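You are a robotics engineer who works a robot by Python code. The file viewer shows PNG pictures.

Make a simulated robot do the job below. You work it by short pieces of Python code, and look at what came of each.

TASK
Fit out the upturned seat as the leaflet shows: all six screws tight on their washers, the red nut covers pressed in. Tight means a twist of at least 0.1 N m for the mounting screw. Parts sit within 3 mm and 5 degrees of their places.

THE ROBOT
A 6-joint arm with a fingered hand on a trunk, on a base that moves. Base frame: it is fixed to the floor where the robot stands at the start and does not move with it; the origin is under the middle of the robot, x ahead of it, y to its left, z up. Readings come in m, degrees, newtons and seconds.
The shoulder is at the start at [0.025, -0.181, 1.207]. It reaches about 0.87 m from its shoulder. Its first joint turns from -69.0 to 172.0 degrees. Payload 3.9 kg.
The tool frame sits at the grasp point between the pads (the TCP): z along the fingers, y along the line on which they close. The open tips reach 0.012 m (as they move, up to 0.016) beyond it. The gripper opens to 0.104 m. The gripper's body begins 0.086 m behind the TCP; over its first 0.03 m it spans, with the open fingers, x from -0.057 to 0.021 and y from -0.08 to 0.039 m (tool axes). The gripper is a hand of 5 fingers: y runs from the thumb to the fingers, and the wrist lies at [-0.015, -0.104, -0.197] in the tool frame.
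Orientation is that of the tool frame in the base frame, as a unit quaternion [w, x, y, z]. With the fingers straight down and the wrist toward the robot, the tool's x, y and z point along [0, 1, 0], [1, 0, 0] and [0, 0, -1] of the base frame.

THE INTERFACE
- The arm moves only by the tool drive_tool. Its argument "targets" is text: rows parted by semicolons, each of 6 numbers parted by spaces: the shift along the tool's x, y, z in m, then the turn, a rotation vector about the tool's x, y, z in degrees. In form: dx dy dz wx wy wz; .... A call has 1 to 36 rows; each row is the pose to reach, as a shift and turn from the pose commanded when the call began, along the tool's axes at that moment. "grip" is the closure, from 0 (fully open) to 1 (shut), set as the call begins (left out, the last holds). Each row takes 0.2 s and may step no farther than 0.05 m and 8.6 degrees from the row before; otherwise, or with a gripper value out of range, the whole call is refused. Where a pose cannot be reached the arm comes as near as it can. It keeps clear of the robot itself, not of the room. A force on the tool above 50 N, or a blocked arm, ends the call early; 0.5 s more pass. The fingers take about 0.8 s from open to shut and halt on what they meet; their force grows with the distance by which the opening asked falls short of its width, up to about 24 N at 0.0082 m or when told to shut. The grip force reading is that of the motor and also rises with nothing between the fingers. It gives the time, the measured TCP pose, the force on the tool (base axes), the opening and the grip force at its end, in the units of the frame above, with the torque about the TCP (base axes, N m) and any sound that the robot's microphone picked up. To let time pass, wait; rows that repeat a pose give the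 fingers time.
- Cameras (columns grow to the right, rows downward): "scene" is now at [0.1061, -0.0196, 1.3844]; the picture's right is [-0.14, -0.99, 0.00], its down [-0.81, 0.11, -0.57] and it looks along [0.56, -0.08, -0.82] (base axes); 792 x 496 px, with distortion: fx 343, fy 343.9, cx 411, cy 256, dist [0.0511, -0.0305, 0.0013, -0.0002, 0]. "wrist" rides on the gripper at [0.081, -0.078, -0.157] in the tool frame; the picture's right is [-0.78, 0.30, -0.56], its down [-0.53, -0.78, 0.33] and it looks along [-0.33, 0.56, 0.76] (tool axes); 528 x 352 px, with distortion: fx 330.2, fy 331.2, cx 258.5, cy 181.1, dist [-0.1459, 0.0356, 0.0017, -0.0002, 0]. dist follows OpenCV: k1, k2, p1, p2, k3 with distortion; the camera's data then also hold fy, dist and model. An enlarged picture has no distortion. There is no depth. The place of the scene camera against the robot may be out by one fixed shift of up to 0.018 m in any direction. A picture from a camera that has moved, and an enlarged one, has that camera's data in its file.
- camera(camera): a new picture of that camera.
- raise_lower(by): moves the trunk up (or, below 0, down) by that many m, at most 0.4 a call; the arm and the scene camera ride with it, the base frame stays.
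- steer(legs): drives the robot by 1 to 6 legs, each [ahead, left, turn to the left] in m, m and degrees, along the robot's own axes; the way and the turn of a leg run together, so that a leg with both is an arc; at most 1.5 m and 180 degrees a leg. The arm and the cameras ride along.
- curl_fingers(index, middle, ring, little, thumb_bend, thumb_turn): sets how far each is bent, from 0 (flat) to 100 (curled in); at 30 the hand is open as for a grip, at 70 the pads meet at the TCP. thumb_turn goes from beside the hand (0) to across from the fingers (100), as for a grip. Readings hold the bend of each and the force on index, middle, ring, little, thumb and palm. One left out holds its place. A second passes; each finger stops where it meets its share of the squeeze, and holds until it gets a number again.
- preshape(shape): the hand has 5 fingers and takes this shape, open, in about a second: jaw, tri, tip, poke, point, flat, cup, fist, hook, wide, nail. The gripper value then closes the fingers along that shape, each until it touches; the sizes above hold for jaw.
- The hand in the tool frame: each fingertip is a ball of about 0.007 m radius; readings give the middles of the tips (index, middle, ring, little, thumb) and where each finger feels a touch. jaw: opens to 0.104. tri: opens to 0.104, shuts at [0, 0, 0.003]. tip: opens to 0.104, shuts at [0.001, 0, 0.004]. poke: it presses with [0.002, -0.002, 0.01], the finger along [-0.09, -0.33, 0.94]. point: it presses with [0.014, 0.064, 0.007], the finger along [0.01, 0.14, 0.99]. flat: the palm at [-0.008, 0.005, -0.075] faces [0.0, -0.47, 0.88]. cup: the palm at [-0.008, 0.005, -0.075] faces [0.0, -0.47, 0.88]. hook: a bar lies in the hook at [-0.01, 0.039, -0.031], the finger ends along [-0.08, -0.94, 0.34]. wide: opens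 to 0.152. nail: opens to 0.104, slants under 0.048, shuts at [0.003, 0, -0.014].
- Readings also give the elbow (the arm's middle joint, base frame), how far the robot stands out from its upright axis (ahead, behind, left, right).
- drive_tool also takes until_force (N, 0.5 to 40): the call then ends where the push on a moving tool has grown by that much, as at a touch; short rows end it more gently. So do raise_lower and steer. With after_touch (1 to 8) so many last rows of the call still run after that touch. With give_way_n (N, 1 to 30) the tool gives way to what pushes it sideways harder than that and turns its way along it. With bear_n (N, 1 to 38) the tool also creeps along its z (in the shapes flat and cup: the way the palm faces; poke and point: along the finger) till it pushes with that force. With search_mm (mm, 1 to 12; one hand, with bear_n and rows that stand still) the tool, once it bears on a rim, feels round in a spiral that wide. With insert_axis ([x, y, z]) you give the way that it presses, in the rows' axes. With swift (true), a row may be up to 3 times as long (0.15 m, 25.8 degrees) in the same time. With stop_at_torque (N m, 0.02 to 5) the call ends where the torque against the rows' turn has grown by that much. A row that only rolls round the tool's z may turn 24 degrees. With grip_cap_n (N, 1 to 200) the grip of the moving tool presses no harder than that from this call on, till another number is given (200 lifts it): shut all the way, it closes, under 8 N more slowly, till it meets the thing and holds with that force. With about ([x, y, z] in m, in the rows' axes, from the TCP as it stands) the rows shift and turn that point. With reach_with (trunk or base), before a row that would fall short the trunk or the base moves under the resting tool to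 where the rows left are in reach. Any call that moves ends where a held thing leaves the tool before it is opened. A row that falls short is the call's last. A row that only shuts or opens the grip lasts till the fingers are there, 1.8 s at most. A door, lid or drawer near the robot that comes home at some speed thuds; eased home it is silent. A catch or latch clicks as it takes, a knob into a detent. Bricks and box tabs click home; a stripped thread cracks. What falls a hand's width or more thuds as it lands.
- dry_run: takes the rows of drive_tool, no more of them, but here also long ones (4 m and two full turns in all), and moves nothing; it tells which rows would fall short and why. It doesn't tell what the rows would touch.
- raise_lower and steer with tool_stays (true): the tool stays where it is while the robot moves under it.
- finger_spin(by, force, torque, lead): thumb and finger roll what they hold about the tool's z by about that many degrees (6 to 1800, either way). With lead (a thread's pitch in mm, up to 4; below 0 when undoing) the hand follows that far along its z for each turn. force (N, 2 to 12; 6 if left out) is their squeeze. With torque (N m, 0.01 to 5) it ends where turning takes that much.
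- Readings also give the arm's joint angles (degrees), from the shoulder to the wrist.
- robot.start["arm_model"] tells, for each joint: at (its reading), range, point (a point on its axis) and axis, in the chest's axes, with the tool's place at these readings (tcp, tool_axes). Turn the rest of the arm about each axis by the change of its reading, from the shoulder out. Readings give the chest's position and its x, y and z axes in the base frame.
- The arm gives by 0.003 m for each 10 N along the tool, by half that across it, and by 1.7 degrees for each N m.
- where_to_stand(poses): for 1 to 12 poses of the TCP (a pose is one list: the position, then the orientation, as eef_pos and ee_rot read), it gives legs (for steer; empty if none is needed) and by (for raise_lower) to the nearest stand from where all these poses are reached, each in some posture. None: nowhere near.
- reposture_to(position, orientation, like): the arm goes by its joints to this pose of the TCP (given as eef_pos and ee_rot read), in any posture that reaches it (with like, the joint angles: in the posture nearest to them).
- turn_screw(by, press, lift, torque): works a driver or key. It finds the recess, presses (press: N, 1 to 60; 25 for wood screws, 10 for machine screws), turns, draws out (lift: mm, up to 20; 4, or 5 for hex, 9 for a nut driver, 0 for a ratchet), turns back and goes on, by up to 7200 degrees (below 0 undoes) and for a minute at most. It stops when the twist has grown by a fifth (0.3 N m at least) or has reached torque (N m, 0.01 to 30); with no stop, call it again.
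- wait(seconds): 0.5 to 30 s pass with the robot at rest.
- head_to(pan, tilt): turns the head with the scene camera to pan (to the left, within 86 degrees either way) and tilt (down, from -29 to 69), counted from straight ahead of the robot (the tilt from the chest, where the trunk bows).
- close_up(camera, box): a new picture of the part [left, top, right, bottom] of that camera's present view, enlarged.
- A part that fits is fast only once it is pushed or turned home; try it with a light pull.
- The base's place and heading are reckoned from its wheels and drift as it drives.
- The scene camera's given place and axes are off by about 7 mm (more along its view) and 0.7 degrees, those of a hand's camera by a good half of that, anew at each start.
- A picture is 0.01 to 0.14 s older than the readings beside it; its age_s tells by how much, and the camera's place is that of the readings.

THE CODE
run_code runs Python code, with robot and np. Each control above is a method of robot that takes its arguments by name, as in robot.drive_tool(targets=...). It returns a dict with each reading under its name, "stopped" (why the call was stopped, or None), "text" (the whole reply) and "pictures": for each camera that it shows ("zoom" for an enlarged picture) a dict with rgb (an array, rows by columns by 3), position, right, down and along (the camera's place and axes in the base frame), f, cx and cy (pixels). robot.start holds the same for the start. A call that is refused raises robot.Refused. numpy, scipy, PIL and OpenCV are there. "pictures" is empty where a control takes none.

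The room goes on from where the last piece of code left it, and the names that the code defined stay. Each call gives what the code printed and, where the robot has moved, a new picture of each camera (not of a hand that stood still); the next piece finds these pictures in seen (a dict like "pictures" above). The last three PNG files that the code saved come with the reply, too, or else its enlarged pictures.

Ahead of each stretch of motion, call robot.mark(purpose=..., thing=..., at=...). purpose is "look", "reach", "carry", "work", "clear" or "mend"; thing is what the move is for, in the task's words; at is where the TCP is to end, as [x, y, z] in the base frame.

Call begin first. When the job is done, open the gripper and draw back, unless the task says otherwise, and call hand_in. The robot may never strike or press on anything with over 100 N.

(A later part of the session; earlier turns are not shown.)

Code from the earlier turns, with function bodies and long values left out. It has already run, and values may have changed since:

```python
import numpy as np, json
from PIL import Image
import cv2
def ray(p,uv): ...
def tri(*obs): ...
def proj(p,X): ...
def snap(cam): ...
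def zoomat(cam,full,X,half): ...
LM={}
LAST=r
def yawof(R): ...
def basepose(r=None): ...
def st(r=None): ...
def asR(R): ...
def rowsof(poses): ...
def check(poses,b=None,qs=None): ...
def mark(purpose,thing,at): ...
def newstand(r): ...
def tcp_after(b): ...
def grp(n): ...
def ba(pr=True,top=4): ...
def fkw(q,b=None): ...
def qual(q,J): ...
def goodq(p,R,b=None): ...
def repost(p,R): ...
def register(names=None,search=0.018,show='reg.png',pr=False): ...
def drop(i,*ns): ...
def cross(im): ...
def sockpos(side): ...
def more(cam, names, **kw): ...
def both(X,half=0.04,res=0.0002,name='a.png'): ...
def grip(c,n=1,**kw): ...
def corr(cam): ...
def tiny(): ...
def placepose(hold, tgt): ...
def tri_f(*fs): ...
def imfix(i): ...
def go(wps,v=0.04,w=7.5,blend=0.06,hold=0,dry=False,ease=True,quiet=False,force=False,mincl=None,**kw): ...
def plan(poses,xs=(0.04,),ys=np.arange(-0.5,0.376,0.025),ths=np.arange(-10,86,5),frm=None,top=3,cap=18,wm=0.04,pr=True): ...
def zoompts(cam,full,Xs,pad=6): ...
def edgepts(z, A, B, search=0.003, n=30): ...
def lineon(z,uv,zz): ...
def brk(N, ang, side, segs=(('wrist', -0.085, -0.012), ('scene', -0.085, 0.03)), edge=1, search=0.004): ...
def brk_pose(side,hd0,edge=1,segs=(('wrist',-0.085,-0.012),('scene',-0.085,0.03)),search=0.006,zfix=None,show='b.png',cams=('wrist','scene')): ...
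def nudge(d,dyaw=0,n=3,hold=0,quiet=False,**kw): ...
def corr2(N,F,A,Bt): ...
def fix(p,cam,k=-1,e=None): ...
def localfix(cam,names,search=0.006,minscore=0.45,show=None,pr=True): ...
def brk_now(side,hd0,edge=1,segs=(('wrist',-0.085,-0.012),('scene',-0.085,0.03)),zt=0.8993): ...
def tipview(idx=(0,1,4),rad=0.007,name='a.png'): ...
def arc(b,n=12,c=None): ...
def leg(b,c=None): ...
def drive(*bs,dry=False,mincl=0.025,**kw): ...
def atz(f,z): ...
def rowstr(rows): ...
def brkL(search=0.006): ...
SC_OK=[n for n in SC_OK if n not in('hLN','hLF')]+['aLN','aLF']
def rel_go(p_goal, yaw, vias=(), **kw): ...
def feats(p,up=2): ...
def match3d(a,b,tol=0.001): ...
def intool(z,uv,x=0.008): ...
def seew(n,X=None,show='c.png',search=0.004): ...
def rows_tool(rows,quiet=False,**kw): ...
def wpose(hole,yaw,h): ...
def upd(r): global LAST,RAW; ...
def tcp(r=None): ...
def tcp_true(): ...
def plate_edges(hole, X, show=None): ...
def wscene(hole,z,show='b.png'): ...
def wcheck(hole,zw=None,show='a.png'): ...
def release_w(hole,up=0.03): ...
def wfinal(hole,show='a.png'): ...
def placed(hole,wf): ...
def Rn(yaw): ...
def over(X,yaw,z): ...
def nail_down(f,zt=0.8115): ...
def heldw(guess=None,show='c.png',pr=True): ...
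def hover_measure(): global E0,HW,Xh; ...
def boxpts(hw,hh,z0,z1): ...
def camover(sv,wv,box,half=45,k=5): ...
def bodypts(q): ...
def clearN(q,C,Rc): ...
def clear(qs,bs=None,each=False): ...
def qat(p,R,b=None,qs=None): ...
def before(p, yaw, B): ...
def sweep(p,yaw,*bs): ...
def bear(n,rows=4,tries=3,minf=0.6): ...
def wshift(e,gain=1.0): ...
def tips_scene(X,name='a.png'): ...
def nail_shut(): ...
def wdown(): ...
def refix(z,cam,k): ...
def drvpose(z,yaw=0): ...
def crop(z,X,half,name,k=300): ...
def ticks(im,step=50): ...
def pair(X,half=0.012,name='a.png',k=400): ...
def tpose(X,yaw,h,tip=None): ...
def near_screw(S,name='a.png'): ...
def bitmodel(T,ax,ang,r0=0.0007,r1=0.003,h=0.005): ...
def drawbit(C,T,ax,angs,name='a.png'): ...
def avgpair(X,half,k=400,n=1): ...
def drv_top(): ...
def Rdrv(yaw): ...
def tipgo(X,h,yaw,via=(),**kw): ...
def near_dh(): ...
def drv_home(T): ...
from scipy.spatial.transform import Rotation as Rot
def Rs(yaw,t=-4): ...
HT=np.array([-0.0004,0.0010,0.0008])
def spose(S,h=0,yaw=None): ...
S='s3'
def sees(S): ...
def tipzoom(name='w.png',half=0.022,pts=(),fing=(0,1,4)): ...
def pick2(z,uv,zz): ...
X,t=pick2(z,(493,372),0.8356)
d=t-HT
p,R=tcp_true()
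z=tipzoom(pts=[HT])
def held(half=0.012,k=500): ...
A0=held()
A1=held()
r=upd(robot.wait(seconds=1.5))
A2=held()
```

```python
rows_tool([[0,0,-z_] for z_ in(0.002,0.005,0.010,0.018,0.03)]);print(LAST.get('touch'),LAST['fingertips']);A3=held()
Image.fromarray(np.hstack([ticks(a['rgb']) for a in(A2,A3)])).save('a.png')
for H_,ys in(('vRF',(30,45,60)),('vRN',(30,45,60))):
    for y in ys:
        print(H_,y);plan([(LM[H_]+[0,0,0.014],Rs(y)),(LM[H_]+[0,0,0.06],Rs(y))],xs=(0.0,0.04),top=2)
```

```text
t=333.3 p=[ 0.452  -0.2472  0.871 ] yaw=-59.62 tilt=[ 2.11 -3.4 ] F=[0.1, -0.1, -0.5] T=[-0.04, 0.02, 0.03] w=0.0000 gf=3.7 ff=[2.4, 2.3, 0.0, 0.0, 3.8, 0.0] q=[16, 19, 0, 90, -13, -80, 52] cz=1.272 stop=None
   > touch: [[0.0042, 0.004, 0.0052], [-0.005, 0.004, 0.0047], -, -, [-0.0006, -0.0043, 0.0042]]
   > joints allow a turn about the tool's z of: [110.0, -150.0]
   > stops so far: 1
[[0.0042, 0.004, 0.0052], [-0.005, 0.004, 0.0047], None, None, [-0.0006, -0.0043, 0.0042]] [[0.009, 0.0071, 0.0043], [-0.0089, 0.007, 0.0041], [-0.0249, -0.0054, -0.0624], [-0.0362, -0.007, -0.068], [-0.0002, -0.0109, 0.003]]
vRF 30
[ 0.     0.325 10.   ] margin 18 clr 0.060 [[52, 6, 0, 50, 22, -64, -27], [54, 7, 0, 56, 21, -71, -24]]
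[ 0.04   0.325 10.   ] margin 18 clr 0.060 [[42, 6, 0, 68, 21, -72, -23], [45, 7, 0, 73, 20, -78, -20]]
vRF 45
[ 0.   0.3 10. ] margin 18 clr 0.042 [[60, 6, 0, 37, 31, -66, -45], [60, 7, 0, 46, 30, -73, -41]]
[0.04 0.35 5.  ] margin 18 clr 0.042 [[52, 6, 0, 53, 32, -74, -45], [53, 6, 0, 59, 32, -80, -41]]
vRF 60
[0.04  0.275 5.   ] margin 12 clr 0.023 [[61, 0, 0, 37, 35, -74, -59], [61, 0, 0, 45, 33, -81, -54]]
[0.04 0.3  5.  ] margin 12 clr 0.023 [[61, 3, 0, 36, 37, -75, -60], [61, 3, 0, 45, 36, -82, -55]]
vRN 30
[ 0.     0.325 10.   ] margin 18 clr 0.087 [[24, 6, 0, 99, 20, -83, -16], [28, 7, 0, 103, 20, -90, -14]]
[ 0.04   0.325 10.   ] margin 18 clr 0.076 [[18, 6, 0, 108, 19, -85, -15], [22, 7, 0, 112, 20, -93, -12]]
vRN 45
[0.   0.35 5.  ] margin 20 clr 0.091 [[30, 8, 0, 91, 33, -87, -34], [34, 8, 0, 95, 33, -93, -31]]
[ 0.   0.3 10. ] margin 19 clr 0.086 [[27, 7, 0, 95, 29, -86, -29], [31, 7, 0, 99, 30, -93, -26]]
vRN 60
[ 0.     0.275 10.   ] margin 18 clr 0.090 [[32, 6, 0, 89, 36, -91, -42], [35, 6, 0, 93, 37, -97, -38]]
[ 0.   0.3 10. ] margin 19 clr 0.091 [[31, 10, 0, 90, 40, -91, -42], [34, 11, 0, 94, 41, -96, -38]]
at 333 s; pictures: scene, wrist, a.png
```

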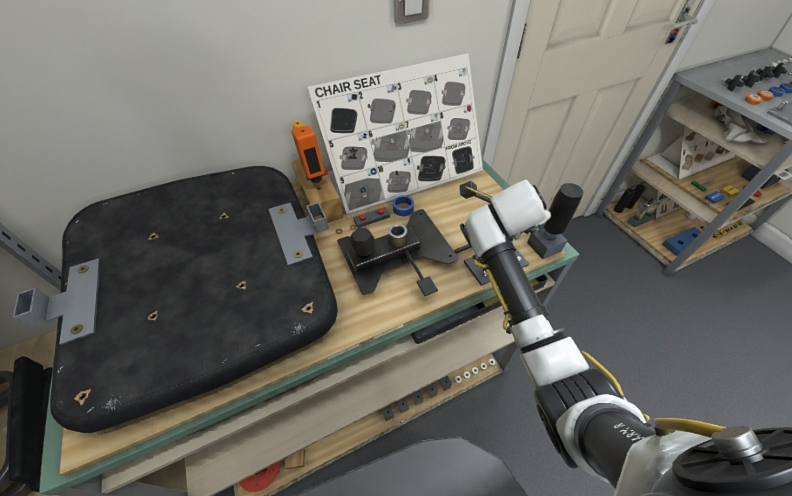

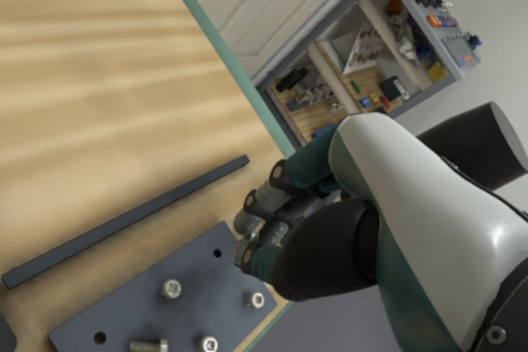

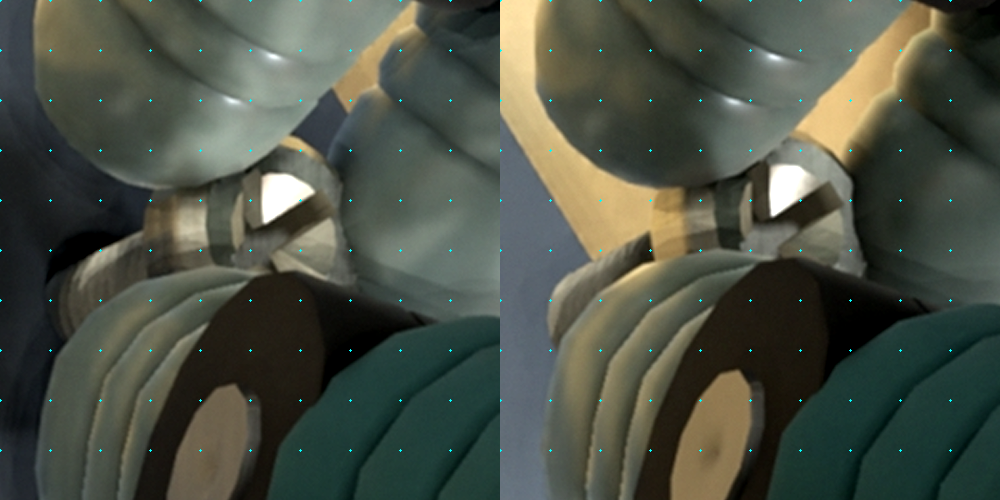

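```python
for H_ in('vRN','vRF','vLN','vLF'):
    for y in(-45,-30,-15,0,15,30,45,60):
        q,m=goodq(LM[H_]+[0,0,0.014],Rs(y))
        if q is not None: print(H_,y,'qual %.0f'%m,q.round(),clear(q[None]))
```

```text
vRN -45 qual -24 [ 35. -36.   0.  56. -65. -74.  62.] (np.float64(0.061786009022913285), 'hand-sockR at step 0')
vRN -30 qual -24 [ 31. -36.   0.  65. -58. -67.  42.] (np.float64(0.06335242000879883), 'hand-sockR at step 0')
vRN -15 qual -24 [ 29. -36.   0.  72. -46. -64.  21.] (np.float64(0.06272935176819573), 'hand-sockR at step 0')
vRN 0 qual -21 [ 29. -33.   0.  77. -31. -66.   1.] (np.float64(0.0614885742153001), 'hand-sockR at step 0')
vRN 15 qual -18 [ 30. -30.   0.  80. -16. -71. -16.] (np.float64(0.06152629447565483), 'hand-sockR at step 0')
vRN 30 qual -13 [ 33. -25.   0.  80.  -2. -77. -30.] (np.float64(0.061287134316380415), 'hand-sockR at step 0')
vRN 45 qual -9 [ 37. -21.   0.  77.  10. -83. -42.] (np.float64(0.06180142710686205), 'hand-sockR at step 0')
vRN 60 qual -5 [ 42. -17.   0.  71.  21. -89. -54.] (np.float64(0.06442287766506981), 'hand-sockR at step 0')
at 333 s; pictures: none, as the robot has not moved
```

```python
HOLE='vRN';YH=55
b0=basepose();B=np.array([b0[0],b0[1],18.])
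for y in(45,55,65):
    q,m=goodq(LM[HOLE]+[0,0,0.014],Rs(y),B);print(y,m,q.round(),clear(q[None],[B]))
pb,yb=before(LM[HOLE]+[0,0,0.075],YH,B);print(pb,yb)
p,R=tcp()
way=[(p+[0.01,0.03,0.07],Rs(-50)),(pb,Rs(yb))]
go(way,dry=True);sweep(pb,yb,B)
```

```text
45 20.8891233013602 [ 23.   9.   0. 101.  26. -85. -21.] (np.float64(0.06181202050855991), 'hand-sockR at step 0')
55 23.860170783447643 [ 25.  12.   0.  99.  35. -87. -29.] (np.float64(0.06334090279385653), 'hand-sockR at step 0')
65 25.19246261210192 [ 27.  14.   0.  95.  43. -90. -38.] (np.float64(0.06571601578409625), 'hand-sockR at step 0')
[ 0.5209 -0.0301  0.9761] 31.257242476726034
rows 15, model err 0.0002, quality 20 (end 20), clearance 0.028 hand-column at step 0, end q [29, 13, 0, 104, 37, -95, -24]
every row is in reach
[ 0.521 -0.03   0.976] 31 q [ 32.  11.   0. 101.  33. -99. -25.] err 0.0000 qual 16 (np.float64(0.10472418253143738), 'elbow-seat at step 19')
at 333 s; pictures: scene, wrist
```

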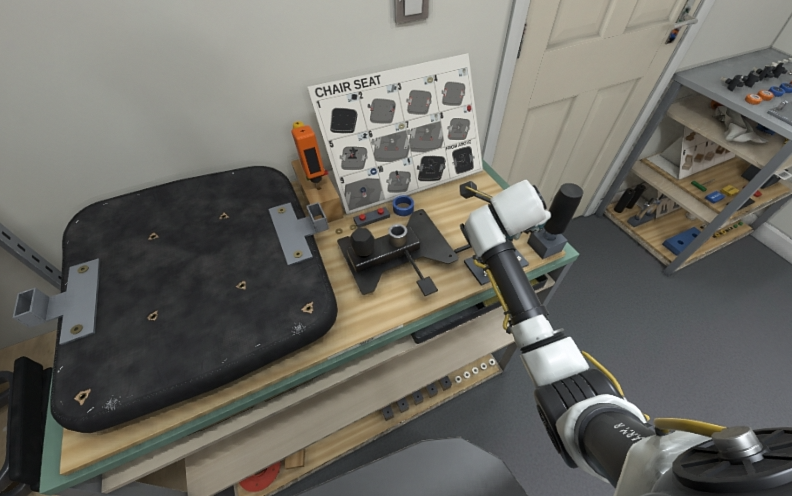

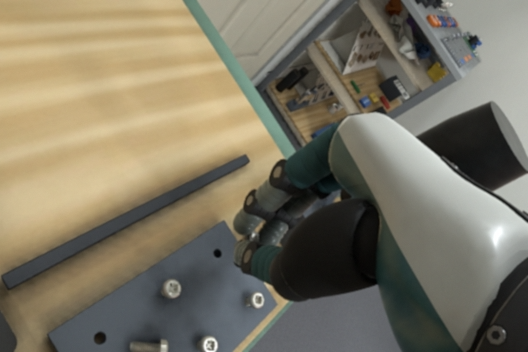

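```python
mark('carry','bracket screw',LM[HOLE]+[0,0,0.014])
SC_OK.remove('s3')
pb,yb=before(LM[HOLE]+[0,0,0.058],YH,B)
go([(p+[0.01,0.03,0.06],Rs(-50)),(pb,Rs(yb))])
print(LAST.get('touch'),LAST['fingertips']);A4=held()
Image.fromarray(np.hstack([ticks(a['rgb']) for a in(A3,A4)])).save('a.png')
```

```text
t=336.6 p=[ 0.5206 -0.0307  0.9595] yaw=30.89 tilt=[3.5  1.85] F=[0.2, 0.2, -0.2] T=[0.01, 0.03, 0.03] w=0.0000 gf=4.1 ff=[2.5, 2.6, 0.0, 0.1, 3.9, 0.0] q=[28, 12, 0, 103, 35, -93, -26] cz=1.272 stop=None
   > touch: [[0.004, 0.0039, 0.0053], [-0.0052, 0.0039, 0.0057], -, -, [0.0003, -0.0028, 0.0041]]
   > joints allow a turn about the tool's z of: [70.0, -50.0]
   > stops so far: 1
[[0.004, 0.0039, 0.0053], [-0.0052, 0.0039, 0.0057], None, None, [0.0003, -0.0028, 0.0041]] [[0.009, 0.0071, 0.0043], [-0.0089, 0.007, 0.0041], [-0.0249, -0.0054, -0.0624], [-0.0362, -0.007, -0.068], [-0.0003, -0.0095, 0.0025]]
at 337 s; pictures: scene, wrist, a.png
```

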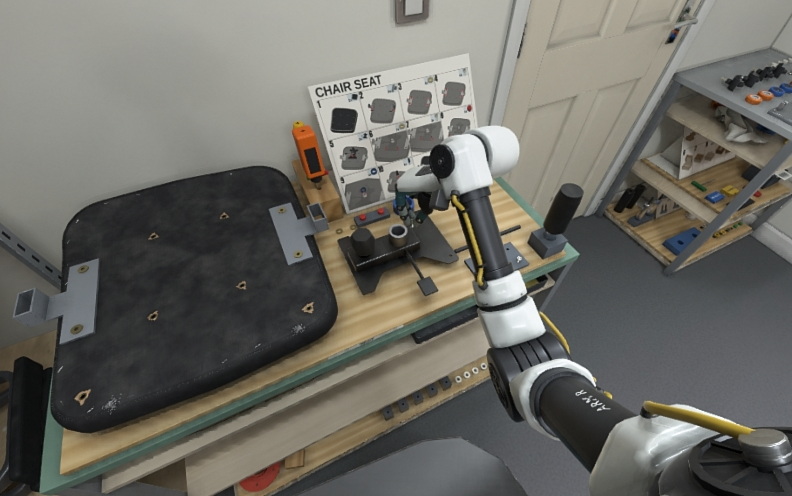

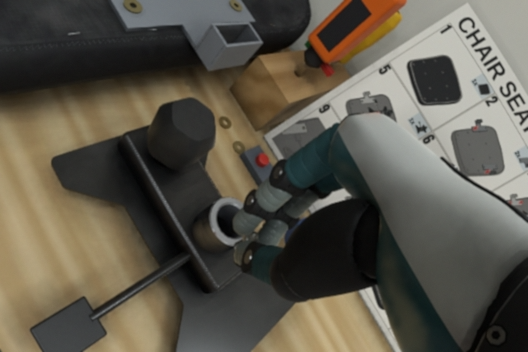

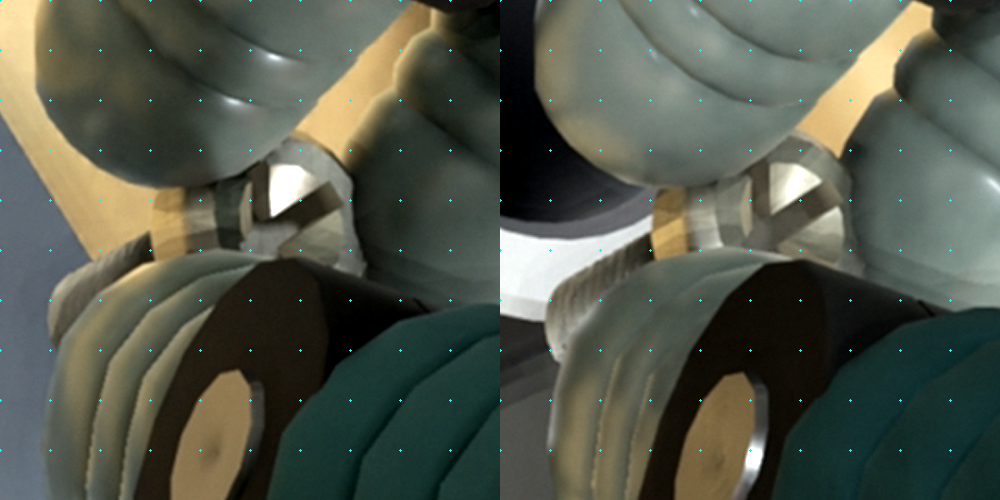

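```python
drive(B);register(show=None);ba(pr=False)
print(LAST.get('touch'),LAST['fingertips']);A5=held()
localfix('wrist',['vRN','vRF','mRN','mRF','cR'],0.006,0.55)
localfix('scene',['vRN','vRF','mRN','mRF','cR','mLN'],0.003,0.55)
p,R=tcp_true();X=p+R@np.array([0,0.001,0.013]);C=pair(X,0.016,'b.png',600)
Image.fromarray(np.hstack([ticks(a['rgb']) for a in(A4,A5)])).save('a.png');print(p)
```

```text
sweep clearance 0.101 hand-sockR at step 15, base max x 0.002, tcp x max 0.587 end [0.587 0.201 0.959] yaw 55 | base [ 0.003   0.2432 17.6572]
t=338.4 p=[0.5866 0.2017 0.9592] yaw=54.49 tilt=[2.39 3.11] F=[-0.3, -0.5, 0.5] T=[0.01, -0.04, -0.03] w=0.0008 gf=3.9 ff=[2.3, 2.8, 0.0, 0.1, 3.6, 0.1] q=[28, 12, 0, 103, 35, -93, -25] cz=1.272 stop=None
   > touch: [[0.0043, 0.0039, 0.0048], [-0.0056, 0.0039, 0.0051], -, -, [-0.001, -0.0041, 0.0039]]
   > stops so far: 1
registered on 15/16: shift at base [0.8 2.2] mm, turn -0.45 deg, rms 0.08 mm; out: [('vRF', [-7.5, 1.8])]
[[0.0043, 0.0039, 0.0048], [-0.0056, 0.0039, 0.0051], None, None, [-0.001, -0.0041, 0.0039]] [[0.0079, 0.005, 0.0043], [-0.0089, 0.007, 0.0041], [-0.0249, -0.0054, -0.0624], [-0.0362, -0.007, -0.068], [-0.0014, -0.0094, 0.0028]]
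localfix wrist ['vRN', 'mRN'] e/sig [ 1.1 -0.5  0.4  0.3  0.9  0.1] max res 0.3
localfix scene ['vRN', 'mRN', 'mRF', 'cR', 'mLN'] e/sig [ 0.1  0.  -0.   0.1 -0.   0.1] max res 0.3
[0.5873 0.2003 0.9595]
at 338 s; pictures: scene, wrist, b.png, a.png
```

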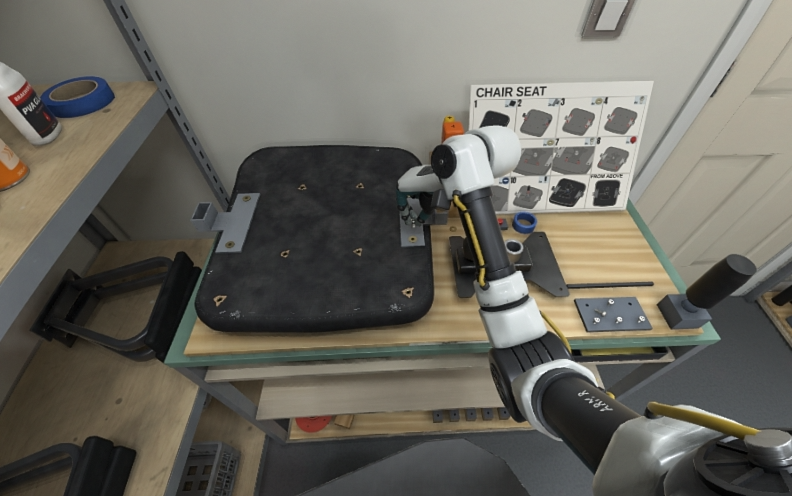

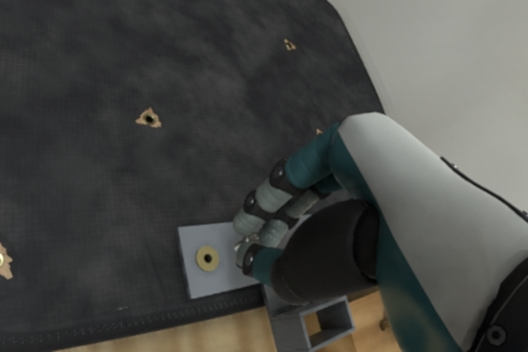

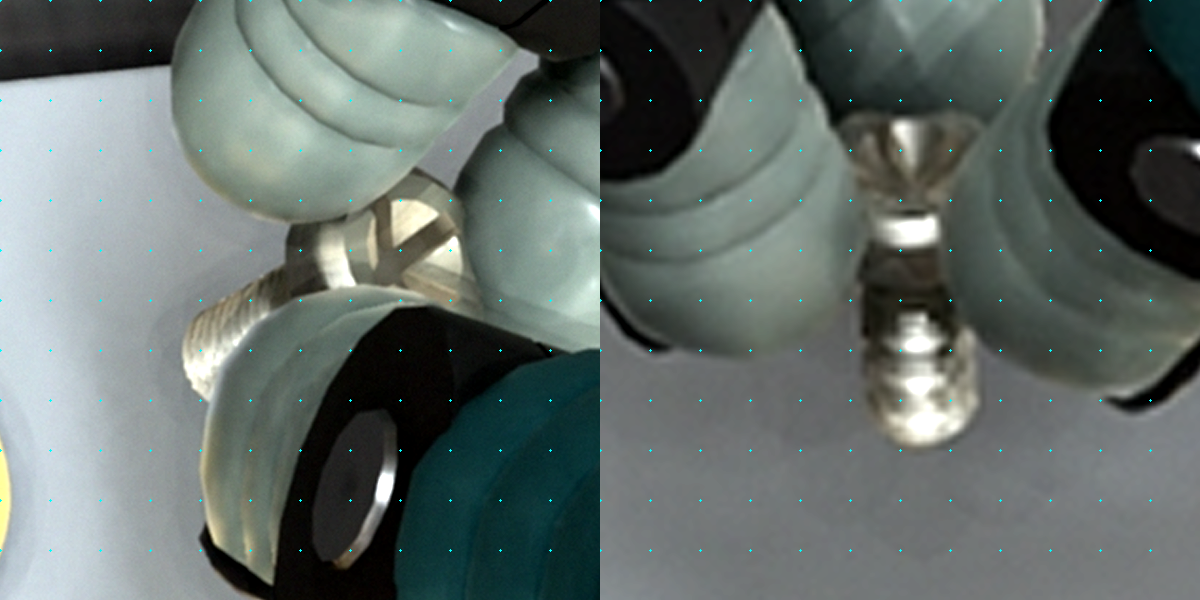

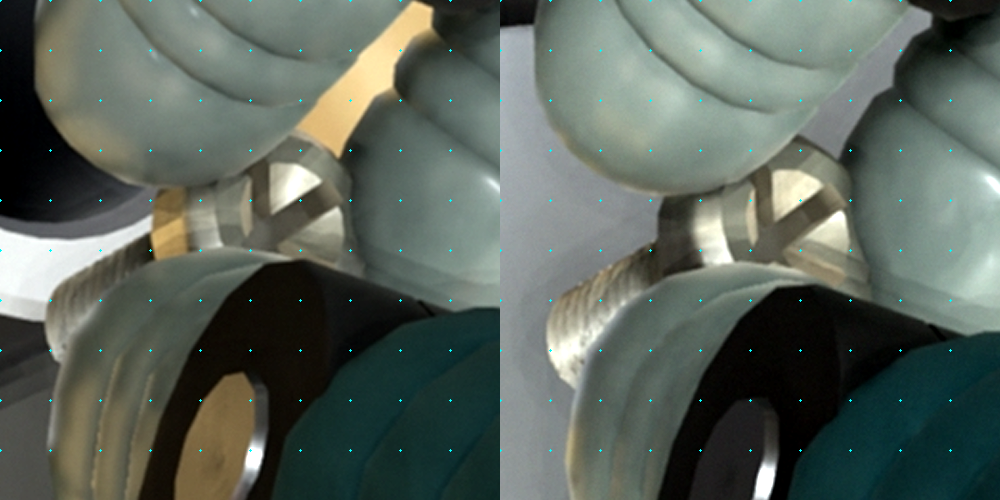

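```python
def scr_from(C,hw,hs,tw,ts):
    global SH,STP
    H,e1=tri((C['wrist'],hw),(C['scene'],hs));T,e2=tri((C['wrist'],tw),(C['scene'],ts));p,R=tcp_true()
    SH,STP=R.T@(H-p),R.T@(T-p);ax=(T-H)/np.linalg.norm(T-H)
    print('head',(SH*1000).round(1),np.round(np.array(e1)*1000,2),'tip',(STP*1000).round(1),np.round(np.array(e2)*1000,2),'len %.1f'%(np.linalg.norm(T-H)*1000),'axis',np.degrees(ax[:2]).round(1),'tip-hole',((T-LM[HOLE])*1000).round(1))
    return H,T
def draw_scr(C,H,T,name='b.png',hole=True):
    ax=(T-H)/np.linalg.norm(T-H);u=np.cross(ax,[1,0,0]);u/=np.linalg.norm(u);v=np.cross(ax,u);a=np.linspace(0,2*np.pi,36,endpoint=False);circ=np.outer(np.cos(a),u)+np.outer(np.sin(a),v);out=[]
    for c in C.values():
        im=ticks(c['rgb']).copy()
        for X,r,col in((H,0.0046,(255,0,255)),(H+ax*0.0046,0.006,(255,0,255)),(T-ax*0.0006,0.003,(255,0,0))):
            for q in proj(c,X+r*circ): cv2.circle(im,(int(round(q[0])),int(round(q[1]))),1,col,-1)
        if hole:
            for q in proj(c,LM[HOLE]+0.00335*np.c_[np.cos(a),np.sin(a),0*a]): cv2.circle(im,(int(round(q[0])),int(round(q[1]))),1,(0,255,0),-1)
        out.append(im)
    Image.fromarray(np.hstack(out)).save(name)
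H,T=scr_from(C,(405,243),(310,149),(225,358),(322,411));draw_scr(C,H,T)
```

```text
head [ 2.3 -0.  -1.4] [0.2 0.2] tip [-1.  -0.4 21.8] [0.2 0.2] len 23.4 axis [ 8.6 -2.2] tip-hole [ 1.5 -1.5 36.7]
at 338 s; pictures: b.png
```

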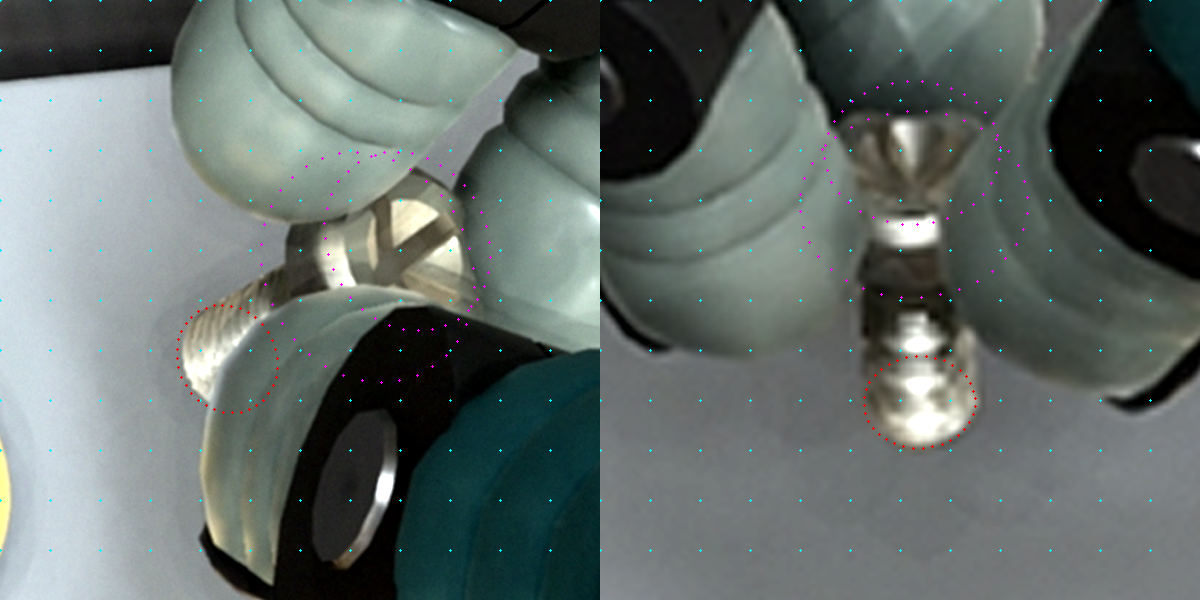

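```python
SH=np.array([0.0002,0.0017,0.0025]);STP=np.array([-0.0013,-0.0001,0.0226])
def upright(R,g=1.0):
    ax=R@(STP-SH);ax/=np.linalg.norm(ax);w=np.cross(ax,[0,0,-1]);return Rot.from_rotvec(w*g).as_matrix()@R
def tip_to(h,g=1.0,**kw):
    p,R=tcp_true();p0,R0=tcp();Rn_=upright(R,g);goal=LM[HOLE]+[0,0,h]-Rn_@STP
    return go([(goal+p0-p,Rn_@R.T@R0)],**kw)
mark('carry','bracket screw',LM[HOLE]+[0,0,0.016])
tip_to(0.0035,0.8,v=0.015)
def look_tip(half=0.012,k=600):
    global C
    localfix('wrist',[n for n in['mRN','mRF','mLN','mLF','cR','cL','vRN','vRF','vLN','vLF'] if n!=HOLE and n in SC_OK],0.004,0.6)
    localfix('scene',[n for n in['mRN','mRF','mLN','mLF','cR','cL','vRN','vRF','vLN','vLF'] if n!=HOLE and n in SC_OK],0.003,0.6,pr=False)
    p,R=tcp_true();C=pair(LM[HOLE]+[0,0,0.004],half,'a.png',k);draw_scr(C,p+R@SH,p+R@STP);print('tip-hole',((p+R@STP-LM[HOLE])*1000).round(2),LAST.get('touch'))
look_tip()
```

```text
t=339.6 p=[0.5867 0.1992 0.9285] yaw=53.74 tilt=[0.14 6.05] F=[-0.3, -0.1, -0.5] T=[0.01, -0.01, 0.02] w=0.0000 gf=4.0 ff=[2.5, 2.8, 0.0, 0.0, 3.8, 0.1] q=[26, 13, 0, 100, 39, -89, -26] cz=1.272 stop=None
   > touch: [[0.0048, 0.0037, 0.0049], [-0.0059, 0.0042, 0.0046], -, -, [-0.0006, -0.0043, 0.0033]]
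   > joints allow a turn about the tool's z of: [140.0, -60.0]
   > stops so far: 1
localfix wrist ['mRN', 'mLF'] e/sig [ 0.   1.   0.7 -0.4  0.3 -0.1] max res 0.1
tip-hole [-0.39 -0.97  4.39] [[0.0048, 0.0037, 0.0049], [-0.0059, 0.0042, 0.0046], None, None, [-0.0006, -0.0043, 0.0033]]
at 340 s; pictures: scene, wrist, a.png, b.png
```

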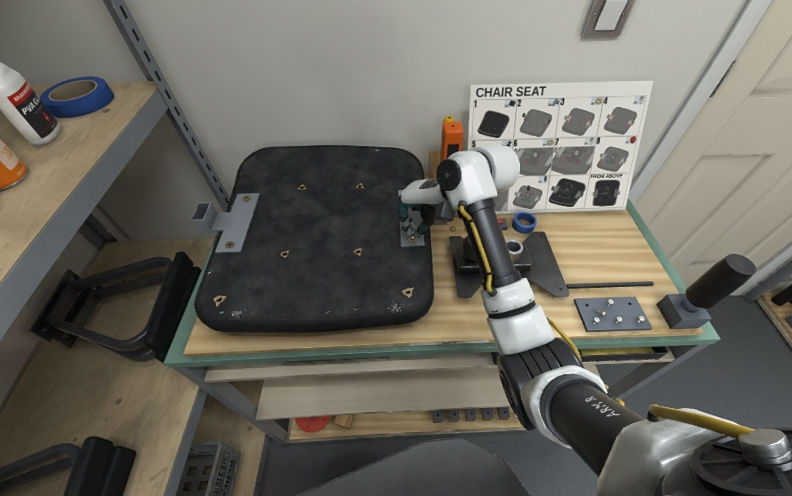

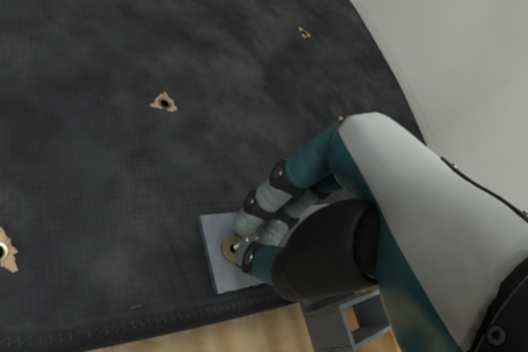

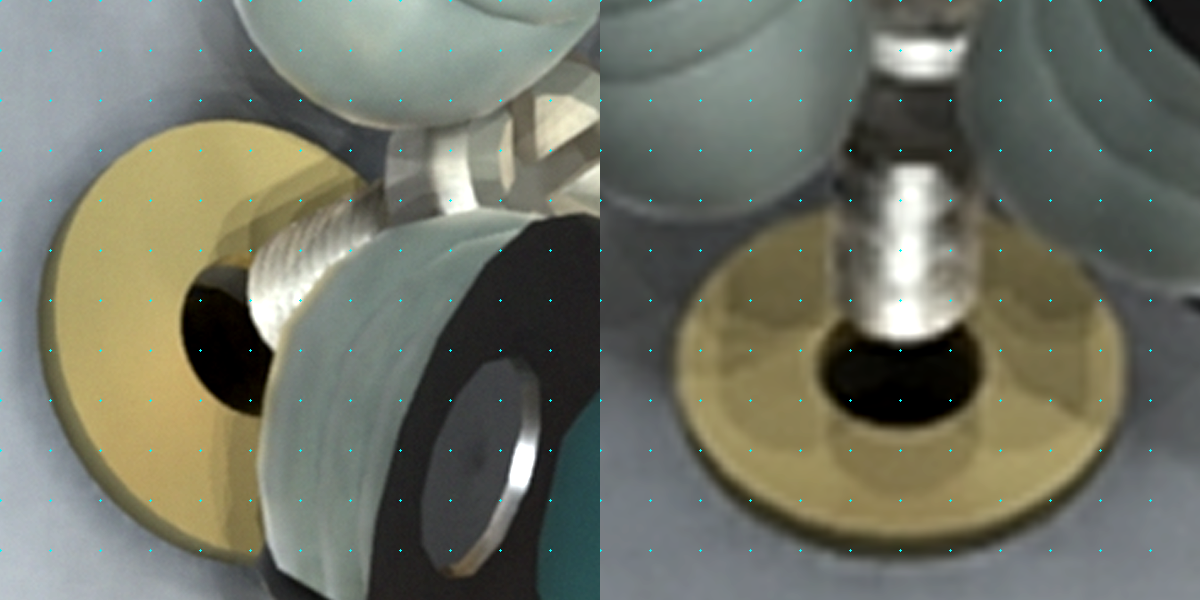

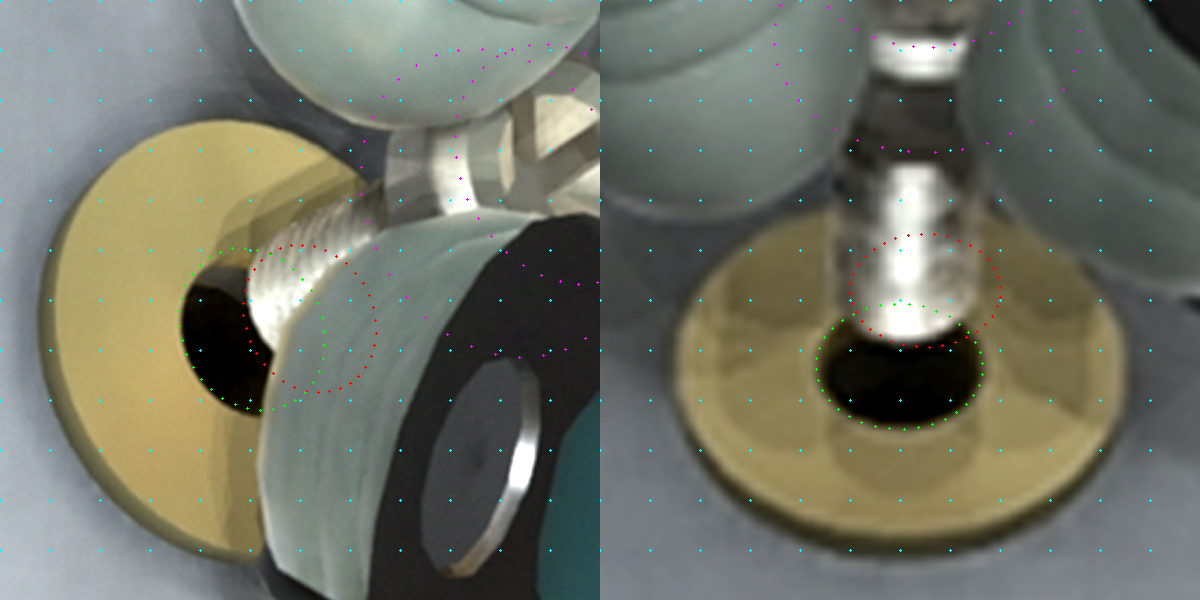

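```python
nudge([0,0,-0.008],n=4,until_force=2.0)
look_tip()
```

```text
t=340.7 p=[0.5863 0.2001 0.9188] yaw=53.83 tilt=[0.19 6.06] F=[-0.6, -0.8, 0.1] T=[0.05, -0.01, 0.0] w=0.0000 gf=4.0 ff=[2.4, 2.7, 0.0, 0.0, 3.7, 0.1] q=[25, 13, 0, 99, 39, -87, -27] cz=1.272 stop=None
   > touch: [[0.0046, 0.0033, 0.0049], [-0.0055, 0.0043, 0.0052], -, -, [0.0002, -0.0038, 0.0049]]
   > joints allow a turn about the tool's z of: [140.0, -60.0]
   > stops so far: 1
localfix wrist ['mRN'] e/sig [ 0.9 -0.3  0.1  0.1  0.4  0.4] max res 0.2
tip-hole [ 0.17  0.28 -4.47] [[0.0046, 0.0033, 0.0049], [-0.0055, 0.0043, 0.0052], None, None, [0.0002, -0.0038, 0.0049]]
at 341 s; pictures: scene, wrist, a.png, b.png
```

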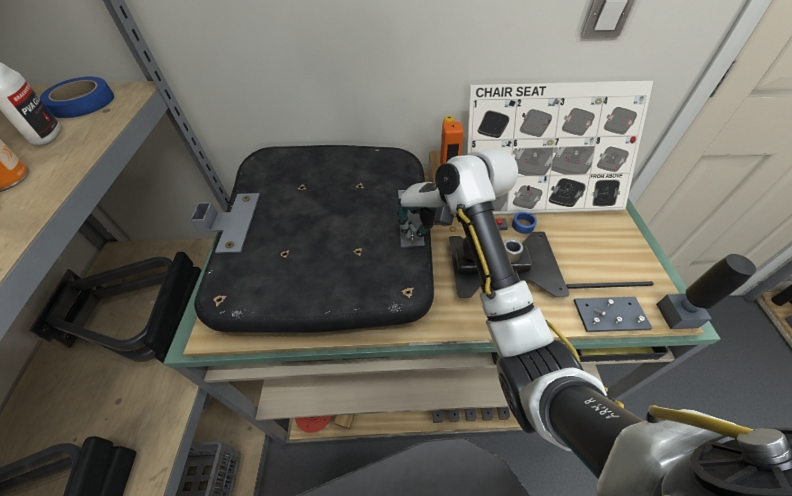

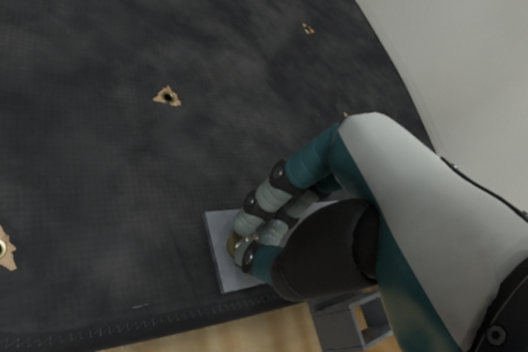

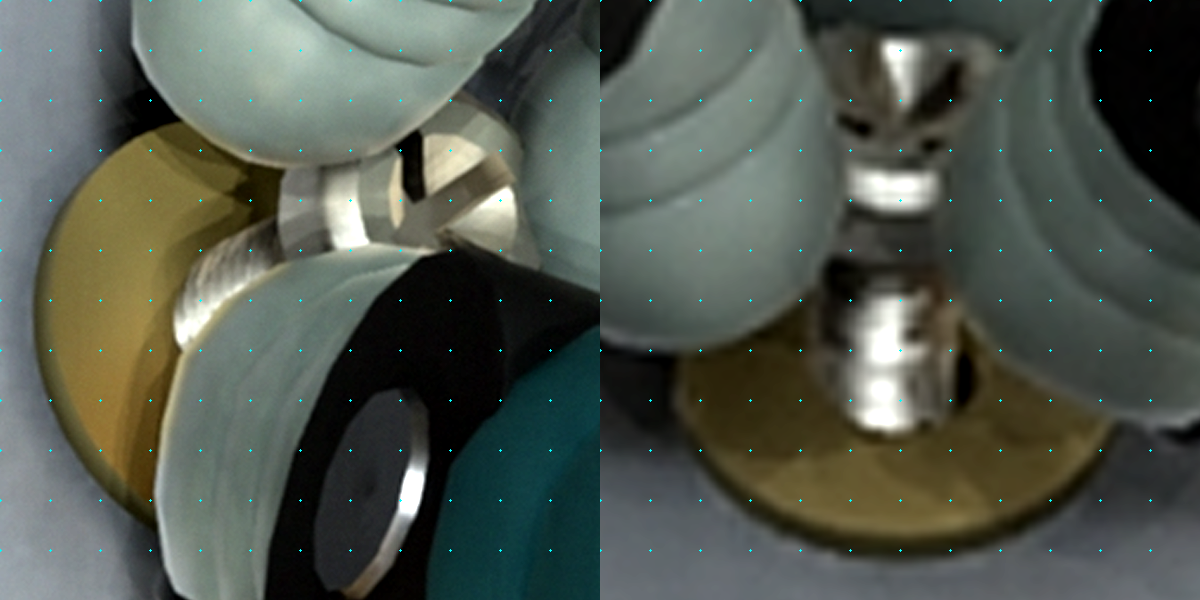

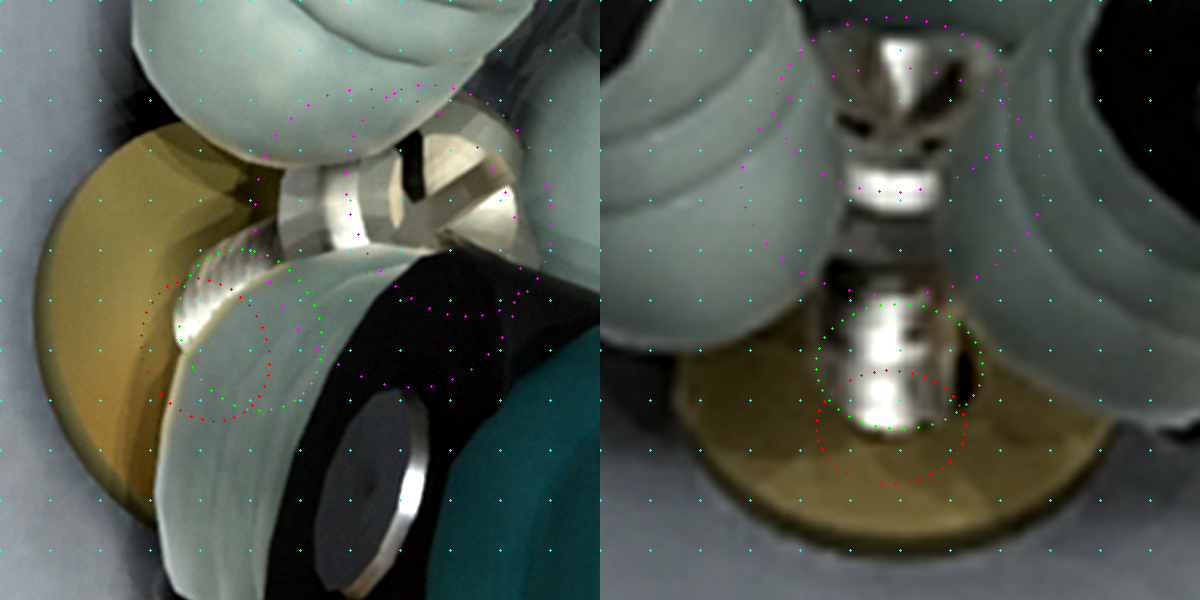

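```python
p,R=tcp();rows=[R.T@np.array(d) for d in([0.0003,-0.0007,-0.001],[0.0003,-0.0007,-0.002],[0.0003,-0.0007,-0.003],[0.0003,-0.0007,-0.004],[0.0003,-0.0007,-0.005])]
rows_tool(rows,until_force=1.5)
look_tip();print(LAST['fingertips'])
```

```text
t=342.6 p=[0.5881 0.1993 0.9133] yaw=53.79 tilt=[0.16 6.04] F=[0.0, 1.6, -0.6] T=[-0.03, 0.02, -0.01] w=0.0000 gf=3.9 ff=[3.2, 3.2, 0.0, 0.0, 3.2, 0.0] q=[25, 13, 0, 98, 39, -87, -27] cz=1.272 stop=stopped in row 5: the force on the tool changed by as much as was asked; the commanded pose now lies on the row's line, as far along as the tool got
   > touch: [[0.0042, 0.004, 0.0063], [-0.0047, 0.0037, 0.0051], -, -, [-0.0015, -0.0029, 0.0051]]
   > joints allow a turn about the tool's z of: [150.0, -60.0]
   > stops so far: 1
   > stopped in row 5: the force on the tool changed by as much as was asked; the commanded pose now lies on the row's line, as far along as the tool got
localfix wrist ['mRN'] e/sig [ 0.9  0.5  0.9 -0.6  0.6  0.2] max res 0.2
tip-hole [  1.09  -0.18 -10.32] [[0.0042, 0.004, 0.0063], [-0.0047, 0.0037, 0.0051], None, None, [-0.0015, -0.0029, 0.0051]]
[[0.0087, 0.0069, 0.0047], [-0.0089, 0.007, 0.0041], [-0.0249, -0.0054, -0.0624], [-0.0362, -0.007, -0.068], [-0.0004, -0.009, 0.0033]]
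at 343 s; pictures: scene, wrist, a.png, b.png
```

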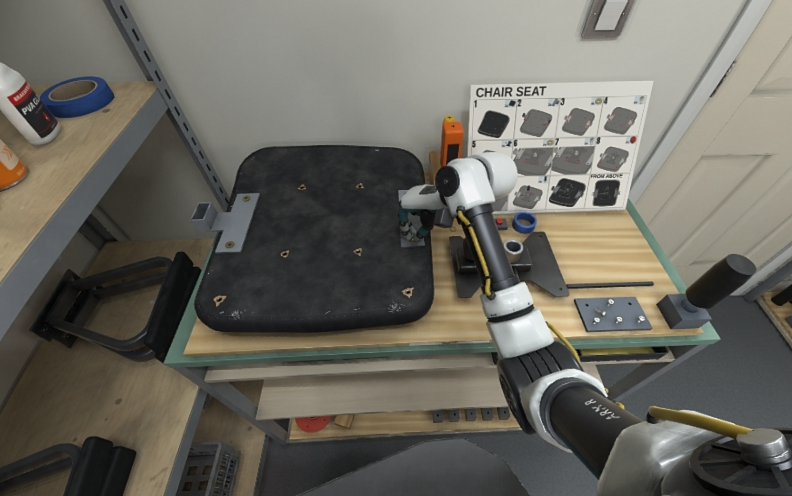

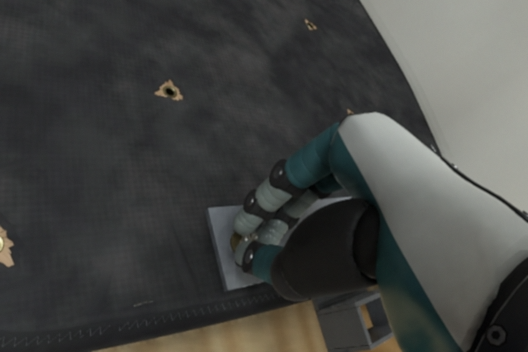

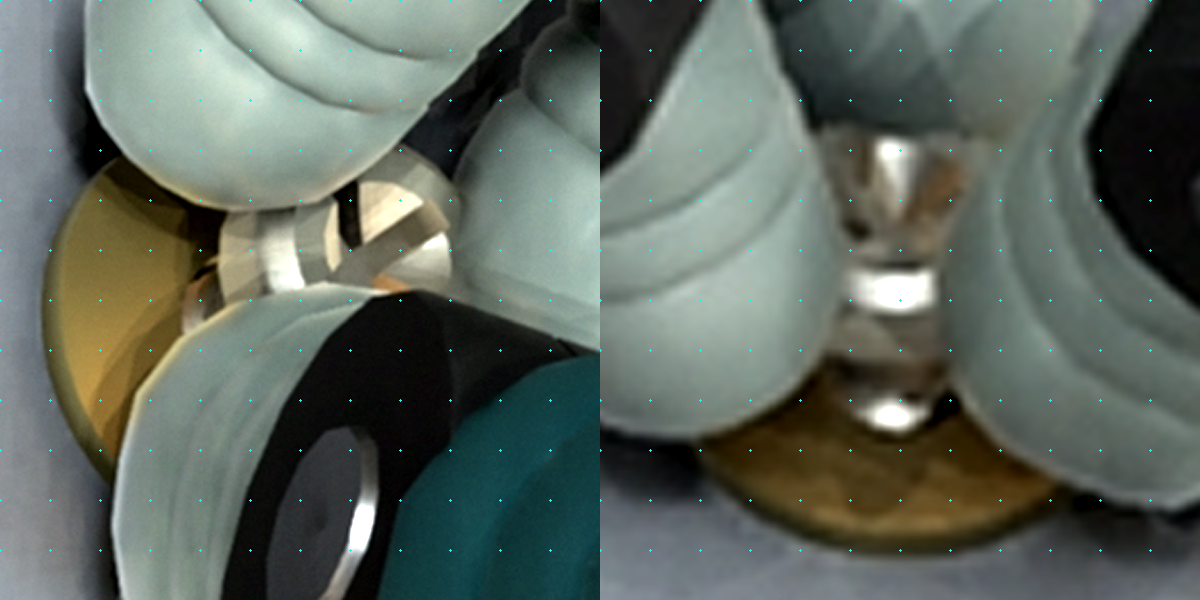

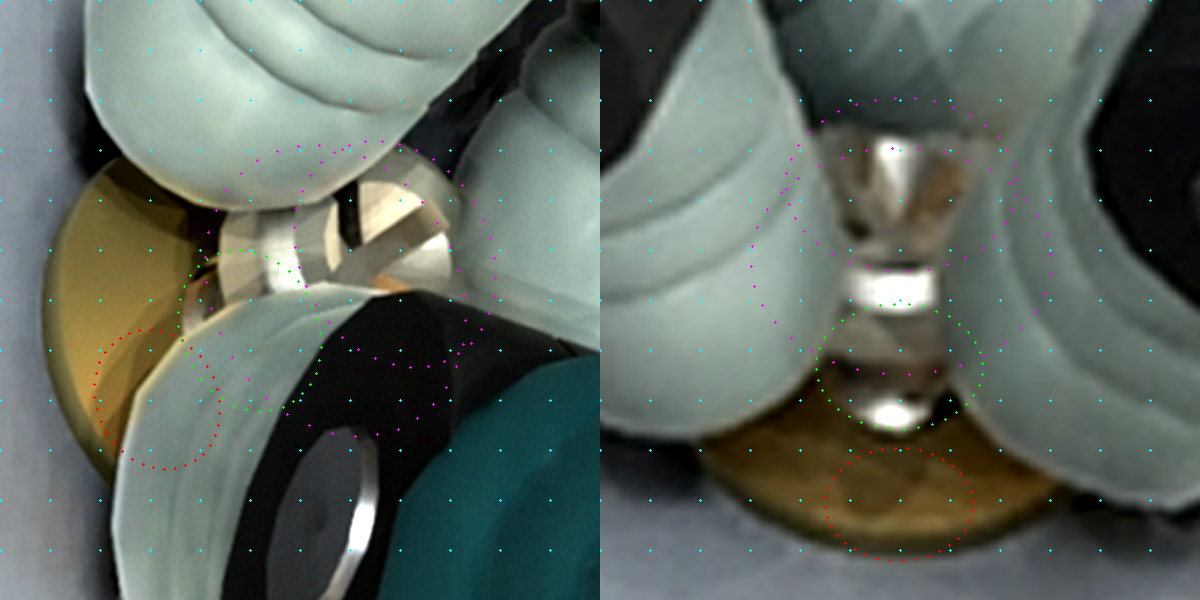

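```python
mark('clear','bracket screw',LM[HOLE]+[0,0,0.03])
p,R=tcp();rows=[R.T@np.array([0,0,z_]) for z_ in(0,0,0.004,0.010)]
rows_tool(rows,grip=0.76)
look_tip(0.014)
```

```text
t=344.6 p=[0.5864 0.1991 0.9231] yaw=53.74 tilt=[0.17 5.98] F=[0.3, -0.8, 0.2] T=[-0.01, -0.01, -0.02] w=0.0260 gf=0.1 ff=[0.0, 0.0, 0.0, 0.0, 0.0, 0.0] q=[26, 13, 0, 99, 39, -88, -26] cz=1.272 stop=None
   > joints allow a turn about the tool's z of: [140.0, -60.0]
   > stops so far: 1
localfix wrist ['mRN'] e/sig [ 0.8 -0.2  0.2  0.   0.4  0.3] max res 0.2
tip-hole [ 0.23 -0.85 -0.27] None
at 345 s; pictures: scene, wrist, a.png, b.png
```

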